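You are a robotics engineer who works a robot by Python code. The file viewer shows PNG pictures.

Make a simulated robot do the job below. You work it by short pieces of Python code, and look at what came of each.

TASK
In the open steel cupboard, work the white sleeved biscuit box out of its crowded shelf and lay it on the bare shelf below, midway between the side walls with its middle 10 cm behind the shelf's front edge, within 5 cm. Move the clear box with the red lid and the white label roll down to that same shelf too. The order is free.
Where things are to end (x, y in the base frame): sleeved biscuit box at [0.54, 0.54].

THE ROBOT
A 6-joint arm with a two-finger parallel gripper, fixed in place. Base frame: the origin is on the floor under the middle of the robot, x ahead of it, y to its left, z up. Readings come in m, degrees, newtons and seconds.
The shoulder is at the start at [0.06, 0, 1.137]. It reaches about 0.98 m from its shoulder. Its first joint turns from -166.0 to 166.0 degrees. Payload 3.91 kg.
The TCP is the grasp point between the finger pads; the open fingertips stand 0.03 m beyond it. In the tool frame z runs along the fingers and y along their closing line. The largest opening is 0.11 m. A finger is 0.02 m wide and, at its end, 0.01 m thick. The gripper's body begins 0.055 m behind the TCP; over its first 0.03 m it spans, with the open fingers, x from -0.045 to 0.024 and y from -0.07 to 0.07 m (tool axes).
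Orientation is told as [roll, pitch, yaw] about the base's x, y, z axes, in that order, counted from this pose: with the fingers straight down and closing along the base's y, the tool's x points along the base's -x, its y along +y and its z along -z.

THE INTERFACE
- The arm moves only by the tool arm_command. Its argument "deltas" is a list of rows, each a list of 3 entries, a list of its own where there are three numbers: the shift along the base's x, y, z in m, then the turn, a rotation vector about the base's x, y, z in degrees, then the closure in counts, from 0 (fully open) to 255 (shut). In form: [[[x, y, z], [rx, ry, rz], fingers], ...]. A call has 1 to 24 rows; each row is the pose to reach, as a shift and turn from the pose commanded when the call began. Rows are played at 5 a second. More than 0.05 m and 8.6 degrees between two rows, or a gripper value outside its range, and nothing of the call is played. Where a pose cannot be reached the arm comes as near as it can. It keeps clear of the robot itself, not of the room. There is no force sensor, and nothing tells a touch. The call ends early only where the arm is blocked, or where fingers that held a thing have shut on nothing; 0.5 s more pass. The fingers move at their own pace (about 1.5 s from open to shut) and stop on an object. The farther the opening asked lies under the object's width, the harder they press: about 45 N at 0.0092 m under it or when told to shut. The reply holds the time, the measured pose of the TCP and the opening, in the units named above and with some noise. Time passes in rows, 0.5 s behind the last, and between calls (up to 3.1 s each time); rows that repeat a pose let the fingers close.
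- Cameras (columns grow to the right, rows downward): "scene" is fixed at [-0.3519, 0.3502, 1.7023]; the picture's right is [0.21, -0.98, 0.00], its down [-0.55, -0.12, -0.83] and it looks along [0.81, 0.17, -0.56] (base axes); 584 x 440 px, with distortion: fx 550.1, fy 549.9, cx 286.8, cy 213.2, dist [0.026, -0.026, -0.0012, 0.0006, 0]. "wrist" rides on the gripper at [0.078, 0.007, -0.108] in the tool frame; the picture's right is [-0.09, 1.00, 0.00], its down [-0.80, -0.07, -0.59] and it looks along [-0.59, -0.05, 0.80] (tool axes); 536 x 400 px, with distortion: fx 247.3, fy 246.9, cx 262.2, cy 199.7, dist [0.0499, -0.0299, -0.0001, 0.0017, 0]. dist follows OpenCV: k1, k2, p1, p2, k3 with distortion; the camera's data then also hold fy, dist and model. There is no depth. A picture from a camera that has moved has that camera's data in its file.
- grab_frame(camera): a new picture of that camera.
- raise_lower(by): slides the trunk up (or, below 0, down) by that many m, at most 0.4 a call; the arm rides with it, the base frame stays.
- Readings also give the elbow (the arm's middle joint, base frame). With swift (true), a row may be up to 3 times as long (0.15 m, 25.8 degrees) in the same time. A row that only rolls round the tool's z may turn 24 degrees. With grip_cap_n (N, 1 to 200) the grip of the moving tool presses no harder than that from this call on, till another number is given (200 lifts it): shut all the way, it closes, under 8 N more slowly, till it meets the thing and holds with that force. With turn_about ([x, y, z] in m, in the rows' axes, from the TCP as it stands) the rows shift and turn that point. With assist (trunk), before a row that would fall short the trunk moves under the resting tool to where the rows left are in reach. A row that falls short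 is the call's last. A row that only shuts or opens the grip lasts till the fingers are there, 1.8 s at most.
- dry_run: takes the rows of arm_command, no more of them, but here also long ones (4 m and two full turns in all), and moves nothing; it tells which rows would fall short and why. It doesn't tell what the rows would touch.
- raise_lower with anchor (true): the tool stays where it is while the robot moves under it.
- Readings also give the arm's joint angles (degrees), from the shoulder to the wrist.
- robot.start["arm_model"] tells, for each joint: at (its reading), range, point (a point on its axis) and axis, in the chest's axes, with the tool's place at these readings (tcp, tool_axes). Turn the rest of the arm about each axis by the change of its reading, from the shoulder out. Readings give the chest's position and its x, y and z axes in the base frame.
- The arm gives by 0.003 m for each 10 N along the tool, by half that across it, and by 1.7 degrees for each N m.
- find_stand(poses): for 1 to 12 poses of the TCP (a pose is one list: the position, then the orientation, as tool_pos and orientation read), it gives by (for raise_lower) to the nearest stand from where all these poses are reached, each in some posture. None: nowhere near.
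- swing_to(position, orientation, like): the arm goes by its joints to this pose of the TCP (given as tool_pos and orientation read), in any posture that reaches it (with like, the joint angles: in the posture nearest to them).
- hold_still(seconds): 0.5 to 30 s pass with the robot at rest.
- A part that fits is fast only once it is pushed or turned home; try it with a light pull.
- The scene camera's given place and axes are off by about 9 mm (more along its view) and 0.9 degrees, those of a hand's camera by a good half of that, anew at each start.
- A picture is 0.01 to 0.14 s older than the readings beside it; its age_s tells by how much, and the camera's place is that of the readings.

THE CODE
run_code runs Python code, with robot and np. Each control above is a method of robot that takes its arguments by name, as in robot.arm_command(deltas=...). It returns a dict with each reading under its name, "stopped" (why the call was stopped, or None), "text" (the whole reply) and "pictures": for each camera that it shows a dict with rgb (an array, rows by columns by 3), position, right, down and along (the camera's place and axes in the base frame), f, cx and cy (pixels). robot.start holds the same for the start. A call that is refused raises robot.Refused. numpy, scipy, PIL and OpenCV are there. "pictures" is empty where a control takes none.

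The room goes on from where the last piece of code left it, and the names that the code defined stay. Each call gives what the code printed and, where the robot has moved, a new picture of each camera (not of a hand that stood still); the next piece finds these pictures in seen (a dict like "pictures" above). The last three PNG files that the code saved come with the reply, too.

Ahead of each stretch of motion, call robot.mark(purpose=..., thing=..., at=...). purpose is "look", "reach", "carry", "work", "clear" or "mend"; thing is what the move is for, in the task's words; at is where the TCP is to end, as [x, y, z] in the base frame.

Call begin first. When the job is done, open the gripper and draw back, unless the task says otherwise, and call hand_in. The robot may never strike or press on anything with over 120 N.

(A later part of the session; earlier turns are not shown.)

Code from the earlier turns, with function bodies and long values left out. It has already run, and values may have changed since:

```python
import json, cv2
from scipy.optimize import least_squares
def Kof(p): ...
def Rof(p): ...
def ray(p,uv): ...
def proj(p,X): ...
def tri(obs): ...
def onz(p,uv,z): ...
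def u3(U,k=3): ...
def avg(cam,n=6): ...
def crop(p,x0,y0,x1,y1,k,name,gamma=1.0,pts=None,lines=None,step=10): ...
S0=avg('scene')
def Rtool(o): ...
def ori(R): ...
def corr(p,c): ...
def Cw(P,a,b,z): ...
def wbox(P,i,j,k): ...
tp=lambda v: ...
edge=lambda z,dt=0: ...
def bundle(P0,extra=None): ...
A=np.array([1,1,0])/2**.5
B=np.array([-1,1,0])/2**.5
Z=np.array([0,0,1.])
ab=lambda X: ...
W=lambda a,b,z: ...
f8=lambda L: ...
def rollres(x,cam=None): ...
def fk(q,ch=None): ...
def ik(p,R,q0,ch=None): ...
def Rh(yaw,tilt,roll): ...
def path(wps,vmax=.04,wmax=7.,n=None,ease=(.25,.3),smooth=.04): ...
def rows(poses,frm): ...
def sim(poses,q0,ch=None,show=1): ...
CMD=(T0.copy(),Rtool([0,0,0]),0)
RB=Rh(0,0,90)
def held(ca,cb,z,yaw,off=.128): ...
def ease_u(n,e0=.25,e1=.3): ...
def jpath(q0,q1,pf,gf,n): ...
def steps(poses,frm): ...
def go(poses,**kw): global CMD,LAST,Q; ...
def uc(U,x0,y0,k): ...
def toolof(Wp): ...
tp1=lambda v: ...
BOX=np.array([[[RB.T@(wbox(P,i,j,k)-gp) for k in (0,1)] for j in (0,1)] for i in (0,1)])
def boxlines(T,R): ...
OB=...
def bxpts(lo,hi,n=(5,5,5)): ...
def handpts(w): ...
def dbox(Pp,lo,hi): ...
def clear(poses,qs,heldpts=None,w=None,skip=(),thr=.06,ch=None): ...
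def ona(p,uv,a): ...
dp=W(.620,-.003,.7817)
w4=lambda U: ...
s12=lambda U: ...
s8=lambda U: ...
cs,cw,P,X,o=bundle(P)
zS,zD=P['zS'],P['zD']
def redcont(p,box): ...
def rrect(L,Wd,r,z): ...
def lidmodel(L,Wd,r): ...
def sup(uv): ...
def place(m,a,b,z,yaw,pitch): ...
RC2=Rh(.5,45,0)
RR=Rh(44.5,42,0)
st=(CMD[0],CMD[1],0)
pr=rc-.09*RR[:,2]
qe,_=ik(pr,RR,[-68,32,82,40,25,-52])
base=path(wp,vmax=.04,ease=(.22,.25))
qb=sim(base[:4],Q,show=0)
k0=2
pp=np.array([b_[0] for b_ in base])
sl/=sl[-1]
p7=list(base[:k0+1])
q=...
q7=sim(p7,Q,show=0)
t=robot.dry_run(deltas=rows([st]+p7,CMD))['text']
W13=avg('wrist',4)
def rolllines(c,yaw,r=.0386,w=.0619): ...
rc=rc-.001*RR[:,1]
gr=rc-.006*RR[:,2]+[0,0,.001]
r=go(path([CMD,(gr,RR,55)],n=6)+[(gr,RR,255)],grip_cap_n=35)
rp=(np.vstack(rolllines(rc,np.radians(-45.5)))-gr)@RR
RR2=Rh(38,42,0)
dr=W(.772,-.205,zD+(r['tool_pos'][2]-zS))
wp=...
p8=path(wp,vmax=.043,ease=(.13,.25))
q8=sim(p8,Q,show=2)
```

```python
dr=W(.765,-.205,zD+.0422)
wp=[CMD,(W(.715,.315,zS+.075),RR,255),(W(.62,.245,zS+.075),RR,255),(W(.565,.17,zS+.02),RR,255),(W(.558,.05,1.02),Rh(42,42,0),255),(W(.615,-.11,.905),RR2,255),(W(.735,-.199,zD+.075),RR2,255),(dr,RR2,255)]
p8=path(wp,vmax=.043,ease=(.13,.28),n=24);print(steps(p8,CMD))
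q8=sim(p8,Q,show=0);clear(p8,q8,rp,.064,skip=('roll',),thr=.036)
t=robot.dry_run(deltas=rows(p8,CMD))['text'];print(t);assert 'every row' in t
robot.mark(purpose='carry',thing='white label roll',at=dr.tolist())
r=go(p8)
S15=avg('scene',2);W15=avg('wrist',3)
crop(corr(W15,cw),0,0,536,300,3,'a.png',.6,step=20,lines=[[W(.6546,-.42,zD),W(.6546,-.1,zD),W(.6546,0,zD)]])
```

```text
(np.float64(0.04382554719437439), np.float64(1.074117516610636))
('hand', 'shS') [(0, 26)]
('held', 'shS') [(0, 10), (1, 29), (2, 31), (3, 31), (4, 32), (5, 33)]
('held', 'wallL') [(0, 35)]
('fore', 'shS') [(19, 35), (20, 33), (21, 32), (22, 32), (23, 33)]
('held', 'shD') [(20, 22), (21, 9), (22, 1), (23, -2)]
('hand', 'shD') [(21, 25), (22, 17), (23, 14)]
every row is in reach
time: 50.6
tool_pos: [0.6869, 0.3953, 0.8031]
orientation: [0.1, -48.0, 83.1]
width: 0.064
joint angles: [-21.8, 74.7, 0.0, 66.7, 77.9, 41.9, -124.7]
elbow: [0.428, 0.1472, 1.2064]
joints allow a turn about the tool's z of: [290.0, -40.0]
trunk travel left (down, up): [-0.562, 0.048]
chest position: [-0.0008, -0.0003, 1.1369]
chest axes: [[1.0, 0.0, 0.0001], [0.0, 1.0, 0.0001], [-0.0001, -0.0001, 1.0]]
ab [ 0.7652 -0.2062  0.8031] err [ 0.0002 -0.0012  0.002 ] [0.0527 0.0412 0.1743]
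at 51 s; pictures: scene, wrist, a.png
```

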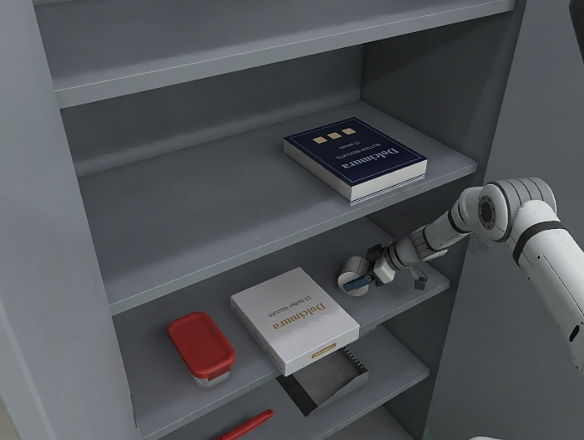

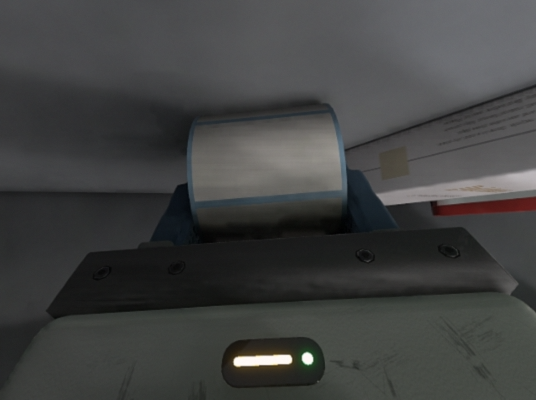

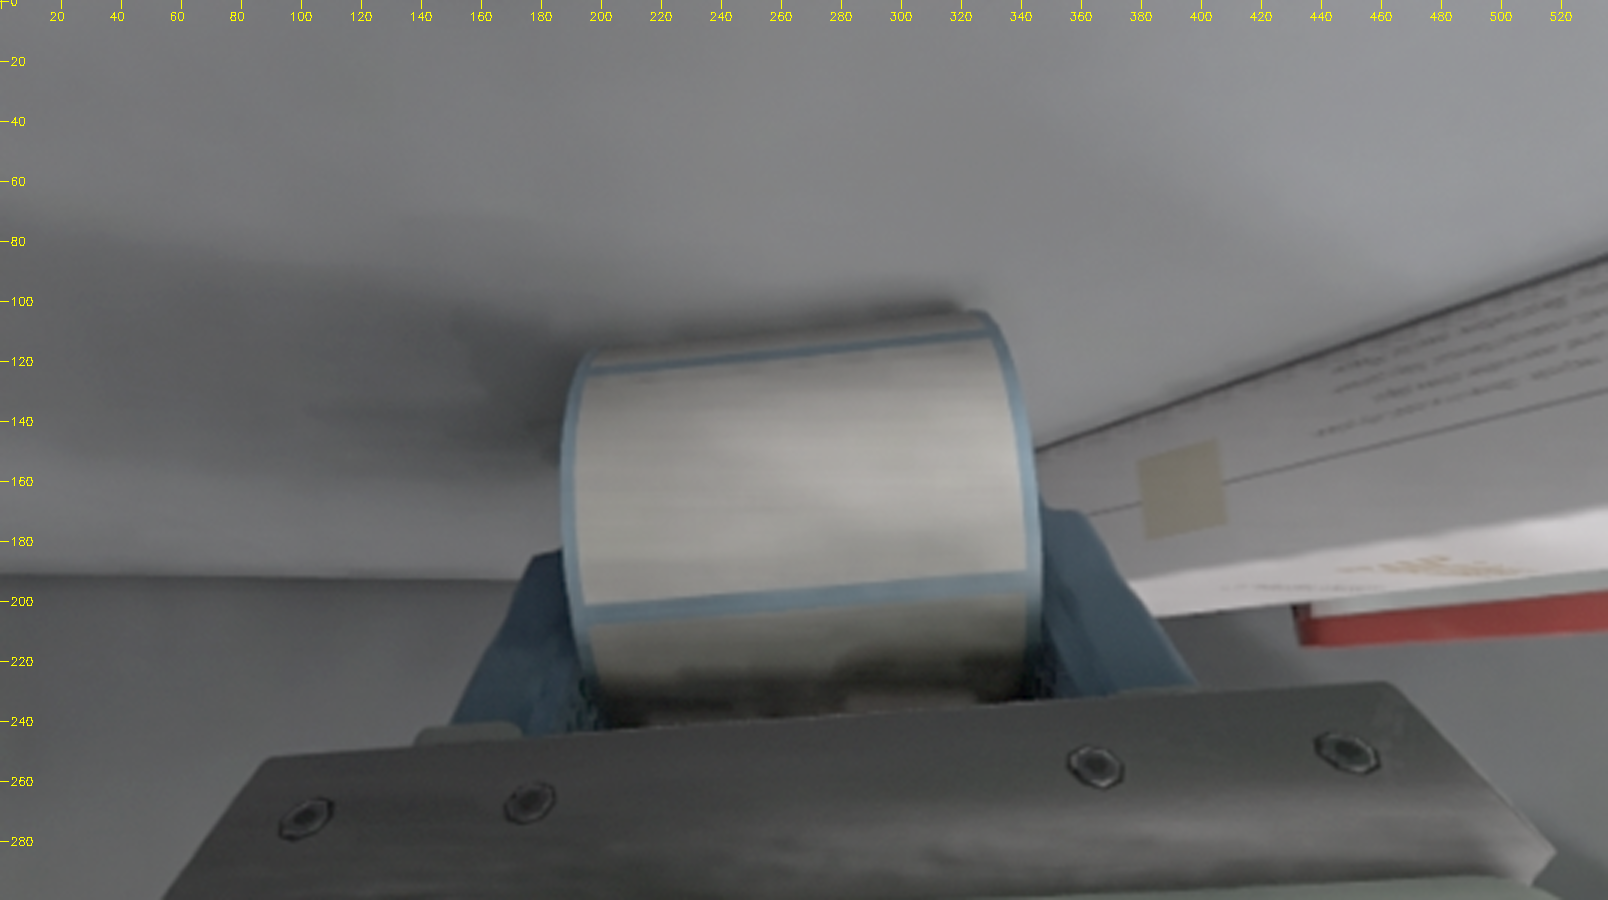

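```python
fin=W(.54,-.17,.93)
robot.mark(purpose='clear',thing='white label roll',at=fin.tolist())
r=go([(CMD[0],CMD[1],40)])
def stripe(p):
    im=p['rgb'][100:235,250:280].astype(float).mean(1);v=im[:,2]-im[:,0];v=np.clip(v-np.median(v)-8,0,None);v[:50]=0;return (v*np.arange(100,235)).sum()/max(v.sum(),1e-6)
print(stripe(W15))
for i in range(5):
    g_=robot.grab_frame(camera='wrist');print(g_.get('time'),stripe(g_['pictures']['wrist']))
OB['roll']=([.72,-.253,zD],[.82,-.15,zD+.078])
wp=[CMD,(W(.718,-.238,zD+.085),RR2,35),(W(.64,-.23,zD+.125),Rh(30,42,0),15),(fin,Rh(20,42,0),0)]
p9=path(wp,vmax=.035);print(len(p9),steps(p9,CMD));q9=sim(p9,Q,show=2);clear(p9,q9,thr=.045,skip=('roll',))
cR=dr+RR2@(RR.T@(rc-gr));nR=RR2[:,1]
for p,R,g in p9[:6]:
    H=p+handpts(.11*(1-g/255))@R.T-cR;ax_=np.abs(H@nR)-.032;rad=np.linalg.norm(H-np.outer(H@nR,nR),axis=1)-.039
    print(int(1000*np.hypot(np.maximum(ax_,0),np.maximum(rad,0)).min()),end=' ')
print(robot.dry_run(deltas=rows(p9,CMD))['text'])
```

```text
time: 51.6
tool_pos: [0.6875, 0.3953, 0.8002]
orientation: [0.2, -47.9, 82.8]
width: 0.0927
joint angles: [-21.9, 74.9, 0.0, 66.7, 78.3, 41.7, -124.9]
elbow: [0.4298, 0.1488, 1.2043]
joints allow a turn about the tool's z of: [290.0, -40.0]
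trunk travel left (down, up): [-0.562, 0.048]
chest position: [-0.0004, -0.0001, 1.1368]
chest axes: [[1.0, 0.0, -0.0003], [0.0, 1.0, -0.0001], [0.0003, 0.0001, 1.0]]
ab [ 0.7657 -0.2066  0.8002] err [ 0.0007 -0.0016 -0.0009] [ 0.0443  0.1612 -0.0515]
199.28287671232877
None 205.42702936096714
None 205.35714285714286
None 205.38307349665928
None 205.4173801369863
None 205.3955094991365
12 (np.float64(0.0320805821190426), np.float64(3.667958162910082))
0 [ 0.761 -0.21   0.806] [ -21.   74.   68.   78.   42. -125.] dq 1.0 elb [ 0.4  -0.2   1.21] wr [ 0.64 -0.3   0.94] 
2 [ 0.732 -0.235  0.834] [ -18.   69.   74.   78.   43. -128.] dq 4.0 elb [ 0.39 -0.22  1.25] wr [ 0.61 -0.33  0.97] 
4 [ 0.677 -0.235  0.866] [ -16.   60.   90.   86.   42. -138.] dq 9.0 elb [ 0.36 -0.22  1.31] wr [ 0.55 -0.32  1.  ] 
6 [ 0.62  -0.225  0.893] [ -15.   51.  106.  100.   40. -150.] dq 8.0 elb [ 0.33 -0.21  1.36] wr [ 0.49 -0.3   1.03] 
8 [ 0.57  -0.196  0.917] [ -16.   44.  120.  114.   40. -160.] dq 7.0 elb [ 0.31 -0.19  1.4 ] wr [ 0.43 -0.26  1.05] 
10 [ 0.543 -0.173  0.929] [ -18.   40.  127.  122.   40. -166.] dq 3.0 elb [ 0.3  -0.17  1.42] wr [ 0.4  -0.23  1.07] 
11 [ 0.54 -0.17  0.93] [ -18.   40.  128.  123.   41. -166.] dq 1.0 elb [ 0.3  -0.17  1.42] wr [ 0.4  -0.22  1.07] 
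('hand', 'shD') [(0, 19), (1, 30)]
('wj', 'wallR') [(0, 31), (1, 20), (2, 7), (3, 14), (4, 40)]
('wj', 'doorR') [(0, 32), (1, 20), (2, 6), (3, 4), (4, 13), (5, 25), (6, 39)]
('fore', 'shS') [(0, 33), (1, 34), (2, 37)]
('wrist', 'wallR') [(1, 45), (2, 32), (3, 39)]
('fore', 'wallR') [(1, 35), (2, 22), (3, 29)]
('fore', 'doorR') [(1, 35), (2, 21), (3, 19), (4, 28), (5, 40)]
('wrist', 'doorR') [(2, 31), (3, 29), (4, 38)]
('wj', 'shS') [(3, 42)]
12 10 11 22 48 75 every row is in reach
at 52 s; pictures: scene, wrist
```

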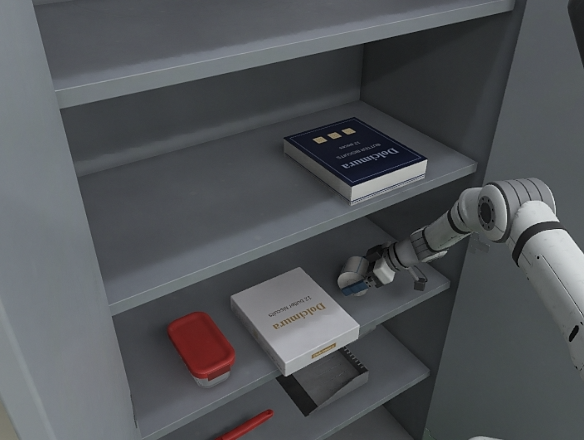

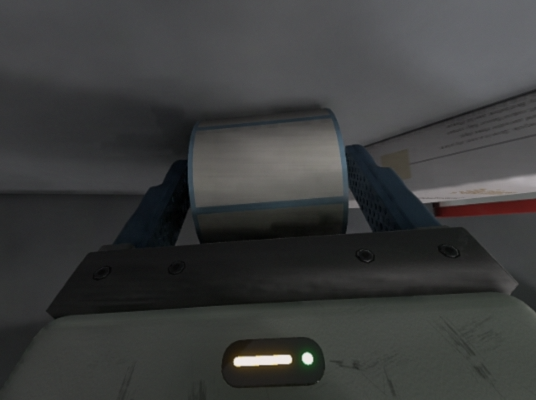

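```python
fin=W(.56,-.18,.90)
wp=[CMD,(W(.735,-.222,zD+.085),Rh(35,42,0),30),(W(.68,-.22,zD+.112),Rh(26,40,0),15),(fin,Rh(15,36,0),0)]
p9=path(wp,vmax=.03,wmax=4);print(len(p9),steps(p9,CMD));q9=sim(p9,Q,show=3);clear(p9,q9,thr=.045,skip=('roll',))
for p,R,g in p9[:7]:
    H=p+handpts(.0927)@R.T-cR;ax_=np.abs(H@nR)-.032;rad=np.linalg.norm(H-np.outer(H@nR,nR),axis=1)-.039
    print(int(1000*np.hypot(np.maximum(ax_,0),np.maximum(rad,0)).min()),end=' ')
```

```text
12 (np.float64(0.028739103199930446), np.float64(3.8333048837962993))
0 [ 0.762 -0.208  0.807] [ -22.   74.   68.   78.   42. -125.] dq 1.0 elb [ 0.4  -0.2   1.21] wr [ 0.64 -0.3   0.94] 
3 [ 0.718 -0.222  0.855] [ -19.   63.   84.   88.   39. -134.] dq 8.0 elb [ 0.38 -0.2   1.28] wr [ 0.59 -0.3   0.99] 
6 [ 0.645 -0.214  0.882] [ -18.   54.  106.  114.   40. -156.] dq 8.0 elb [ 0.35 -0.2   1.34] wr [ 0.5  -0.27  1.01] 
9 [ 0.575 -0.187  0.898] [ -18.   48.  123.  131.   47. -171.] dq 4.0 elb [ 0.33 -0.19  1.38] wr [ 0.42 -0.23  1.02] 
10 [ 0.564 -0.182  0.9  ] [ -18.   47.  125.  134.   48. -173.] dq 2.0 elb [ 0.33 -0.19  1.38] wr [ 0.4  -0.23  1.02] BAD
11 [ 0.56 -0.18  0.9 ] [ -18.   47.  126.  134.   49. -174.] dq 1.0 elb [ 0.33 -0.19  1.38] wr [ 0.4  -0.22  1.02] BAD
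('hand', 'shD') [(0, 20), (1, 34)]
('hand', 'white') [(0, 43)]
('wj', 'wallR') [(0, 34), (1, 28), (2, 25), (3, 38)]
('wj', 'doorR') [(0, 35), (1, 29), (2, 25), (3, 31), (4, 40)]
('fore', 'shS') [(0, 31), (1, 30), (2, 31), (3, 44)]
('fore', 'wallR') [(1, 43), (2, 40)]
('fore', 'doorR') [(1, 44), (2, 40)]
('wj', 'shS') [(2, 38), (3, 38)]
13 12 12 12 33 55 77
at 52 s; pictures: none, as the robot has not moved
```

```python
fin=W(.565,-.19,.895)
wp=[CMD,(W(.735,-.222,zD+.085),Rh(35,42,0),30),(W(.68,-.218,zD+.112),Rh(28,42,0),15),(fin,Rh(24,42,0),0)]
p9=path(wp,vmax=.03,wmax=4);q9=sim(p9,Q,show=6);clear(p9,q9,thr=.03,skip=('roll',))
t=robot.dry_run(deltas=rows(p9,CMD))['text'];print(t);assert 'every row' in t
robot.mark(purpose='clear',thing='white label roll',at=fin.tolist())
r=go(p9)
Sa=avg('scene',4);Sb=avg('scene',4);Sc=corr(Sb,cs)
L=boxlines(dp,RB)+rolllines(cR,np.radians(38-90))
crop(Sc,140,220,460,420,5,'a.png',.8,lines=L)
d=np.abs(Sb['rgb'].astype(float)-S0['rgb']*Sb['rgb'][120:200,290:420].mean()/S0['rgb'][120:200,290:420].mean())
g1=cv2.cvtColor(S0['rgb'][118:170,320:420],cv2.COLOR_RGB2GRAY).astype(np.float32);g2=cv2.cvtColor(Sb['rgb'][118:170,320:420],cv2.COLOR_RGB2GRAY).astype(np.float32)
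print('blue box shift px',cv2.phaseCorrelate(g1,g2))
print('white centre',dp+RB@BOX.reshape(-1,3).mean(0),ab(dp+RB@BOX.reshape(-1,3).mean(0)))
```

```text
0 [ 0.762 -0.208  0.807] [ -22.   74.   68.   78.   42. -125.] dq 1.0 elb [ 0.4  -0.2   1.21] wr [ 0.64 -0.3   0.94] 
6 [ 0.631 -0.21   0.885] [ -18.   52.  107.  107.   38. -152.] dq 6.0 elb [ 0.34 -0.2   1.35] wr [ 0.49 -0.28  1.02] 
10 [ 0.565 -0.19   0.895] [ -16.   47.  120.  116.   41. -164.] dq 1.0 elb [ 0.32 -0.19  1.38] wr [ 0.43 -0.25  1.03] 
('hand', 'shD') [(0, 21)]
('wj', 'wallR') [(1, 28), (2, 26)]
('wj', 'doorR') [(1, 28), (2, 25)]
every row is in reach
time: 54.1
tool_pos: [0.5353, 0.2658, 0.8934]
orientation: [0.0, -48.2, 69.1]
width: 0.11
joint angles: [-16.3, 46.7, 0.0, 120.3, 115.9, 41.3, -164.3]
elbow: [0.3649, 0.0897, 1.3813]
joints allow a turn about the tool's z of: [330.0, 0.0]
trunk travel left (down, up): [-0.562, 0.048]
chest position: [-0.0005, -0.0001, 1.1368]
chest axes: [[1.0, 0.0, -0.0002], [0.0, 1.0, 0.0], [0.0002, 0.0, 1.0]]
ab [ 0.5665 -0.1906  0.8934] err [ 0.0015 -0.0006 -0.0016] [ 0.0815 -0.1826  0.1   ]
blue box shift px ((0.021948894286168752, -0.03934143956808711), 0.9714985396685424)
white centre [0.5305 0.5275 0.7812] [ 0.7482 -0.0021  0.7812]
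at 54 s; pictures: scene, wrist, a.png
```

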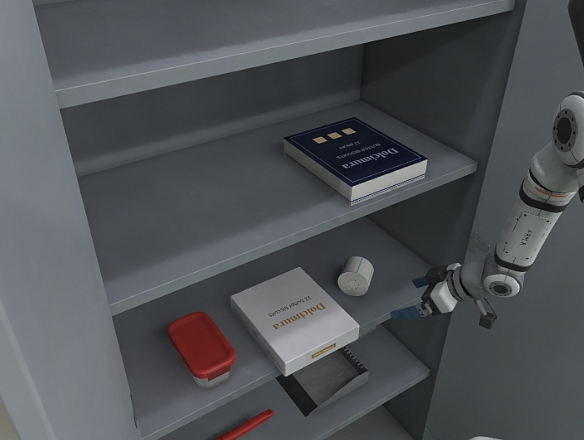

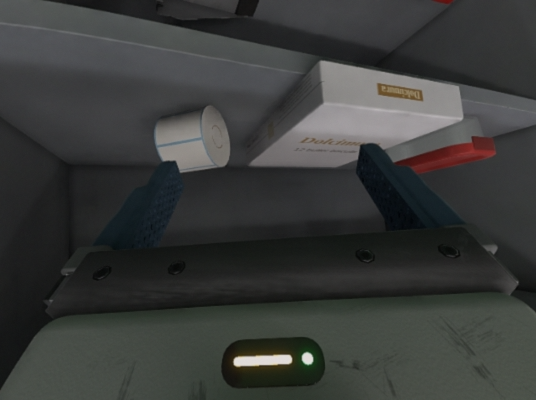

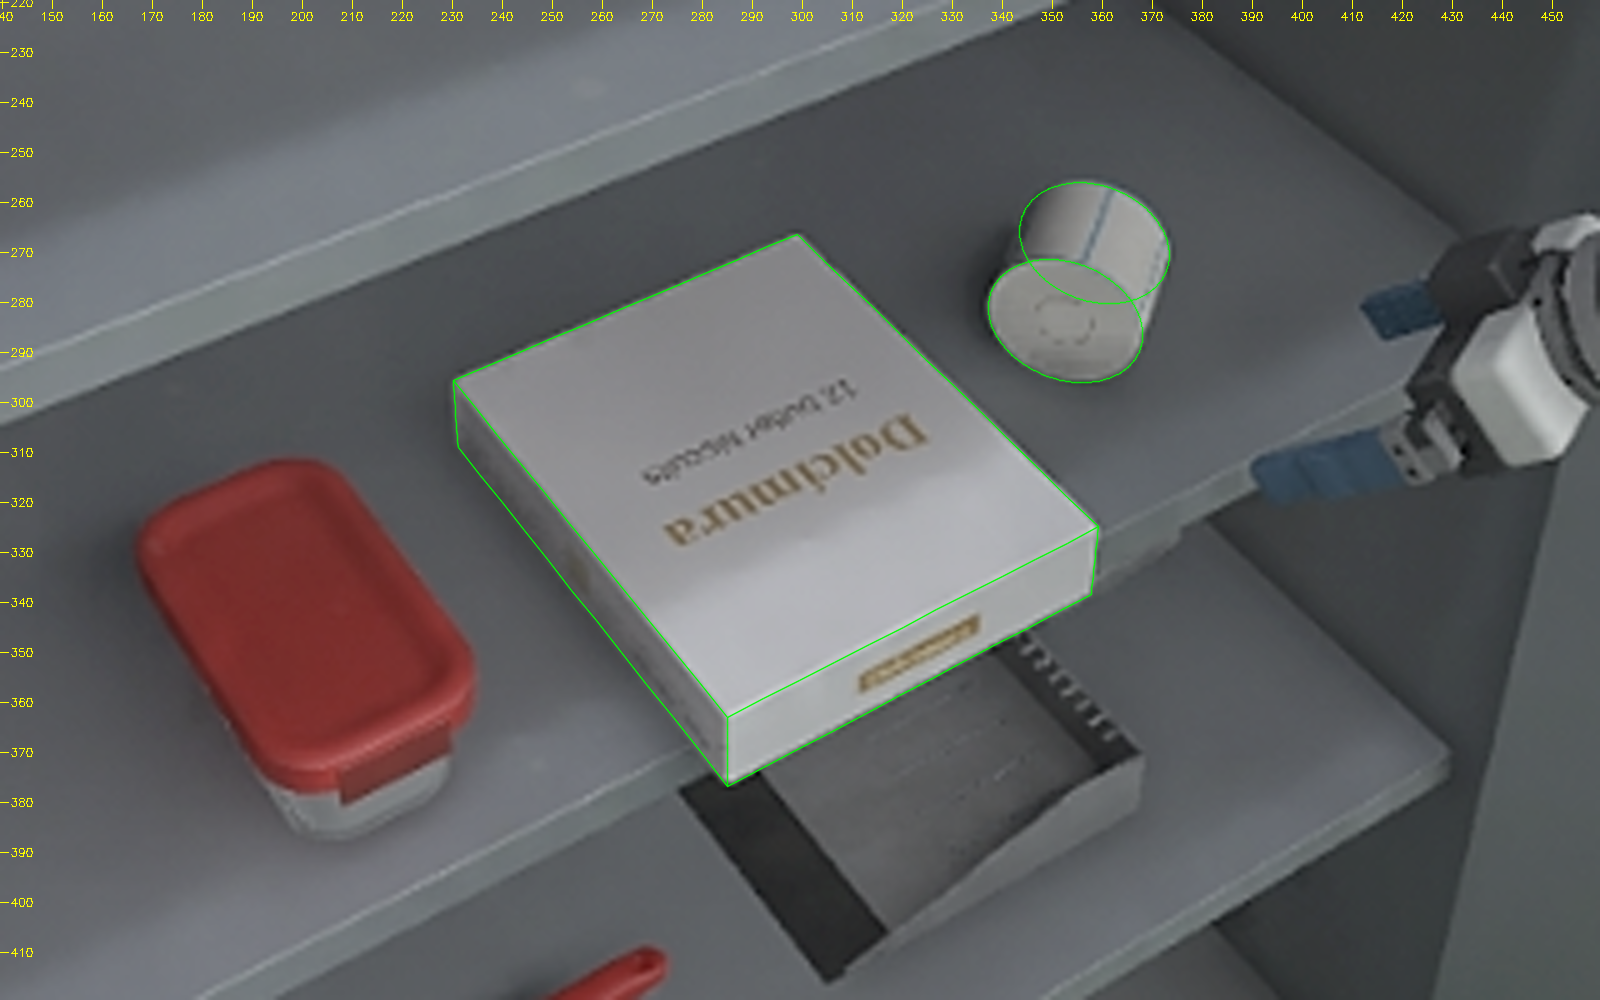

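Request:
hand_in()

```text
Handed in.
```

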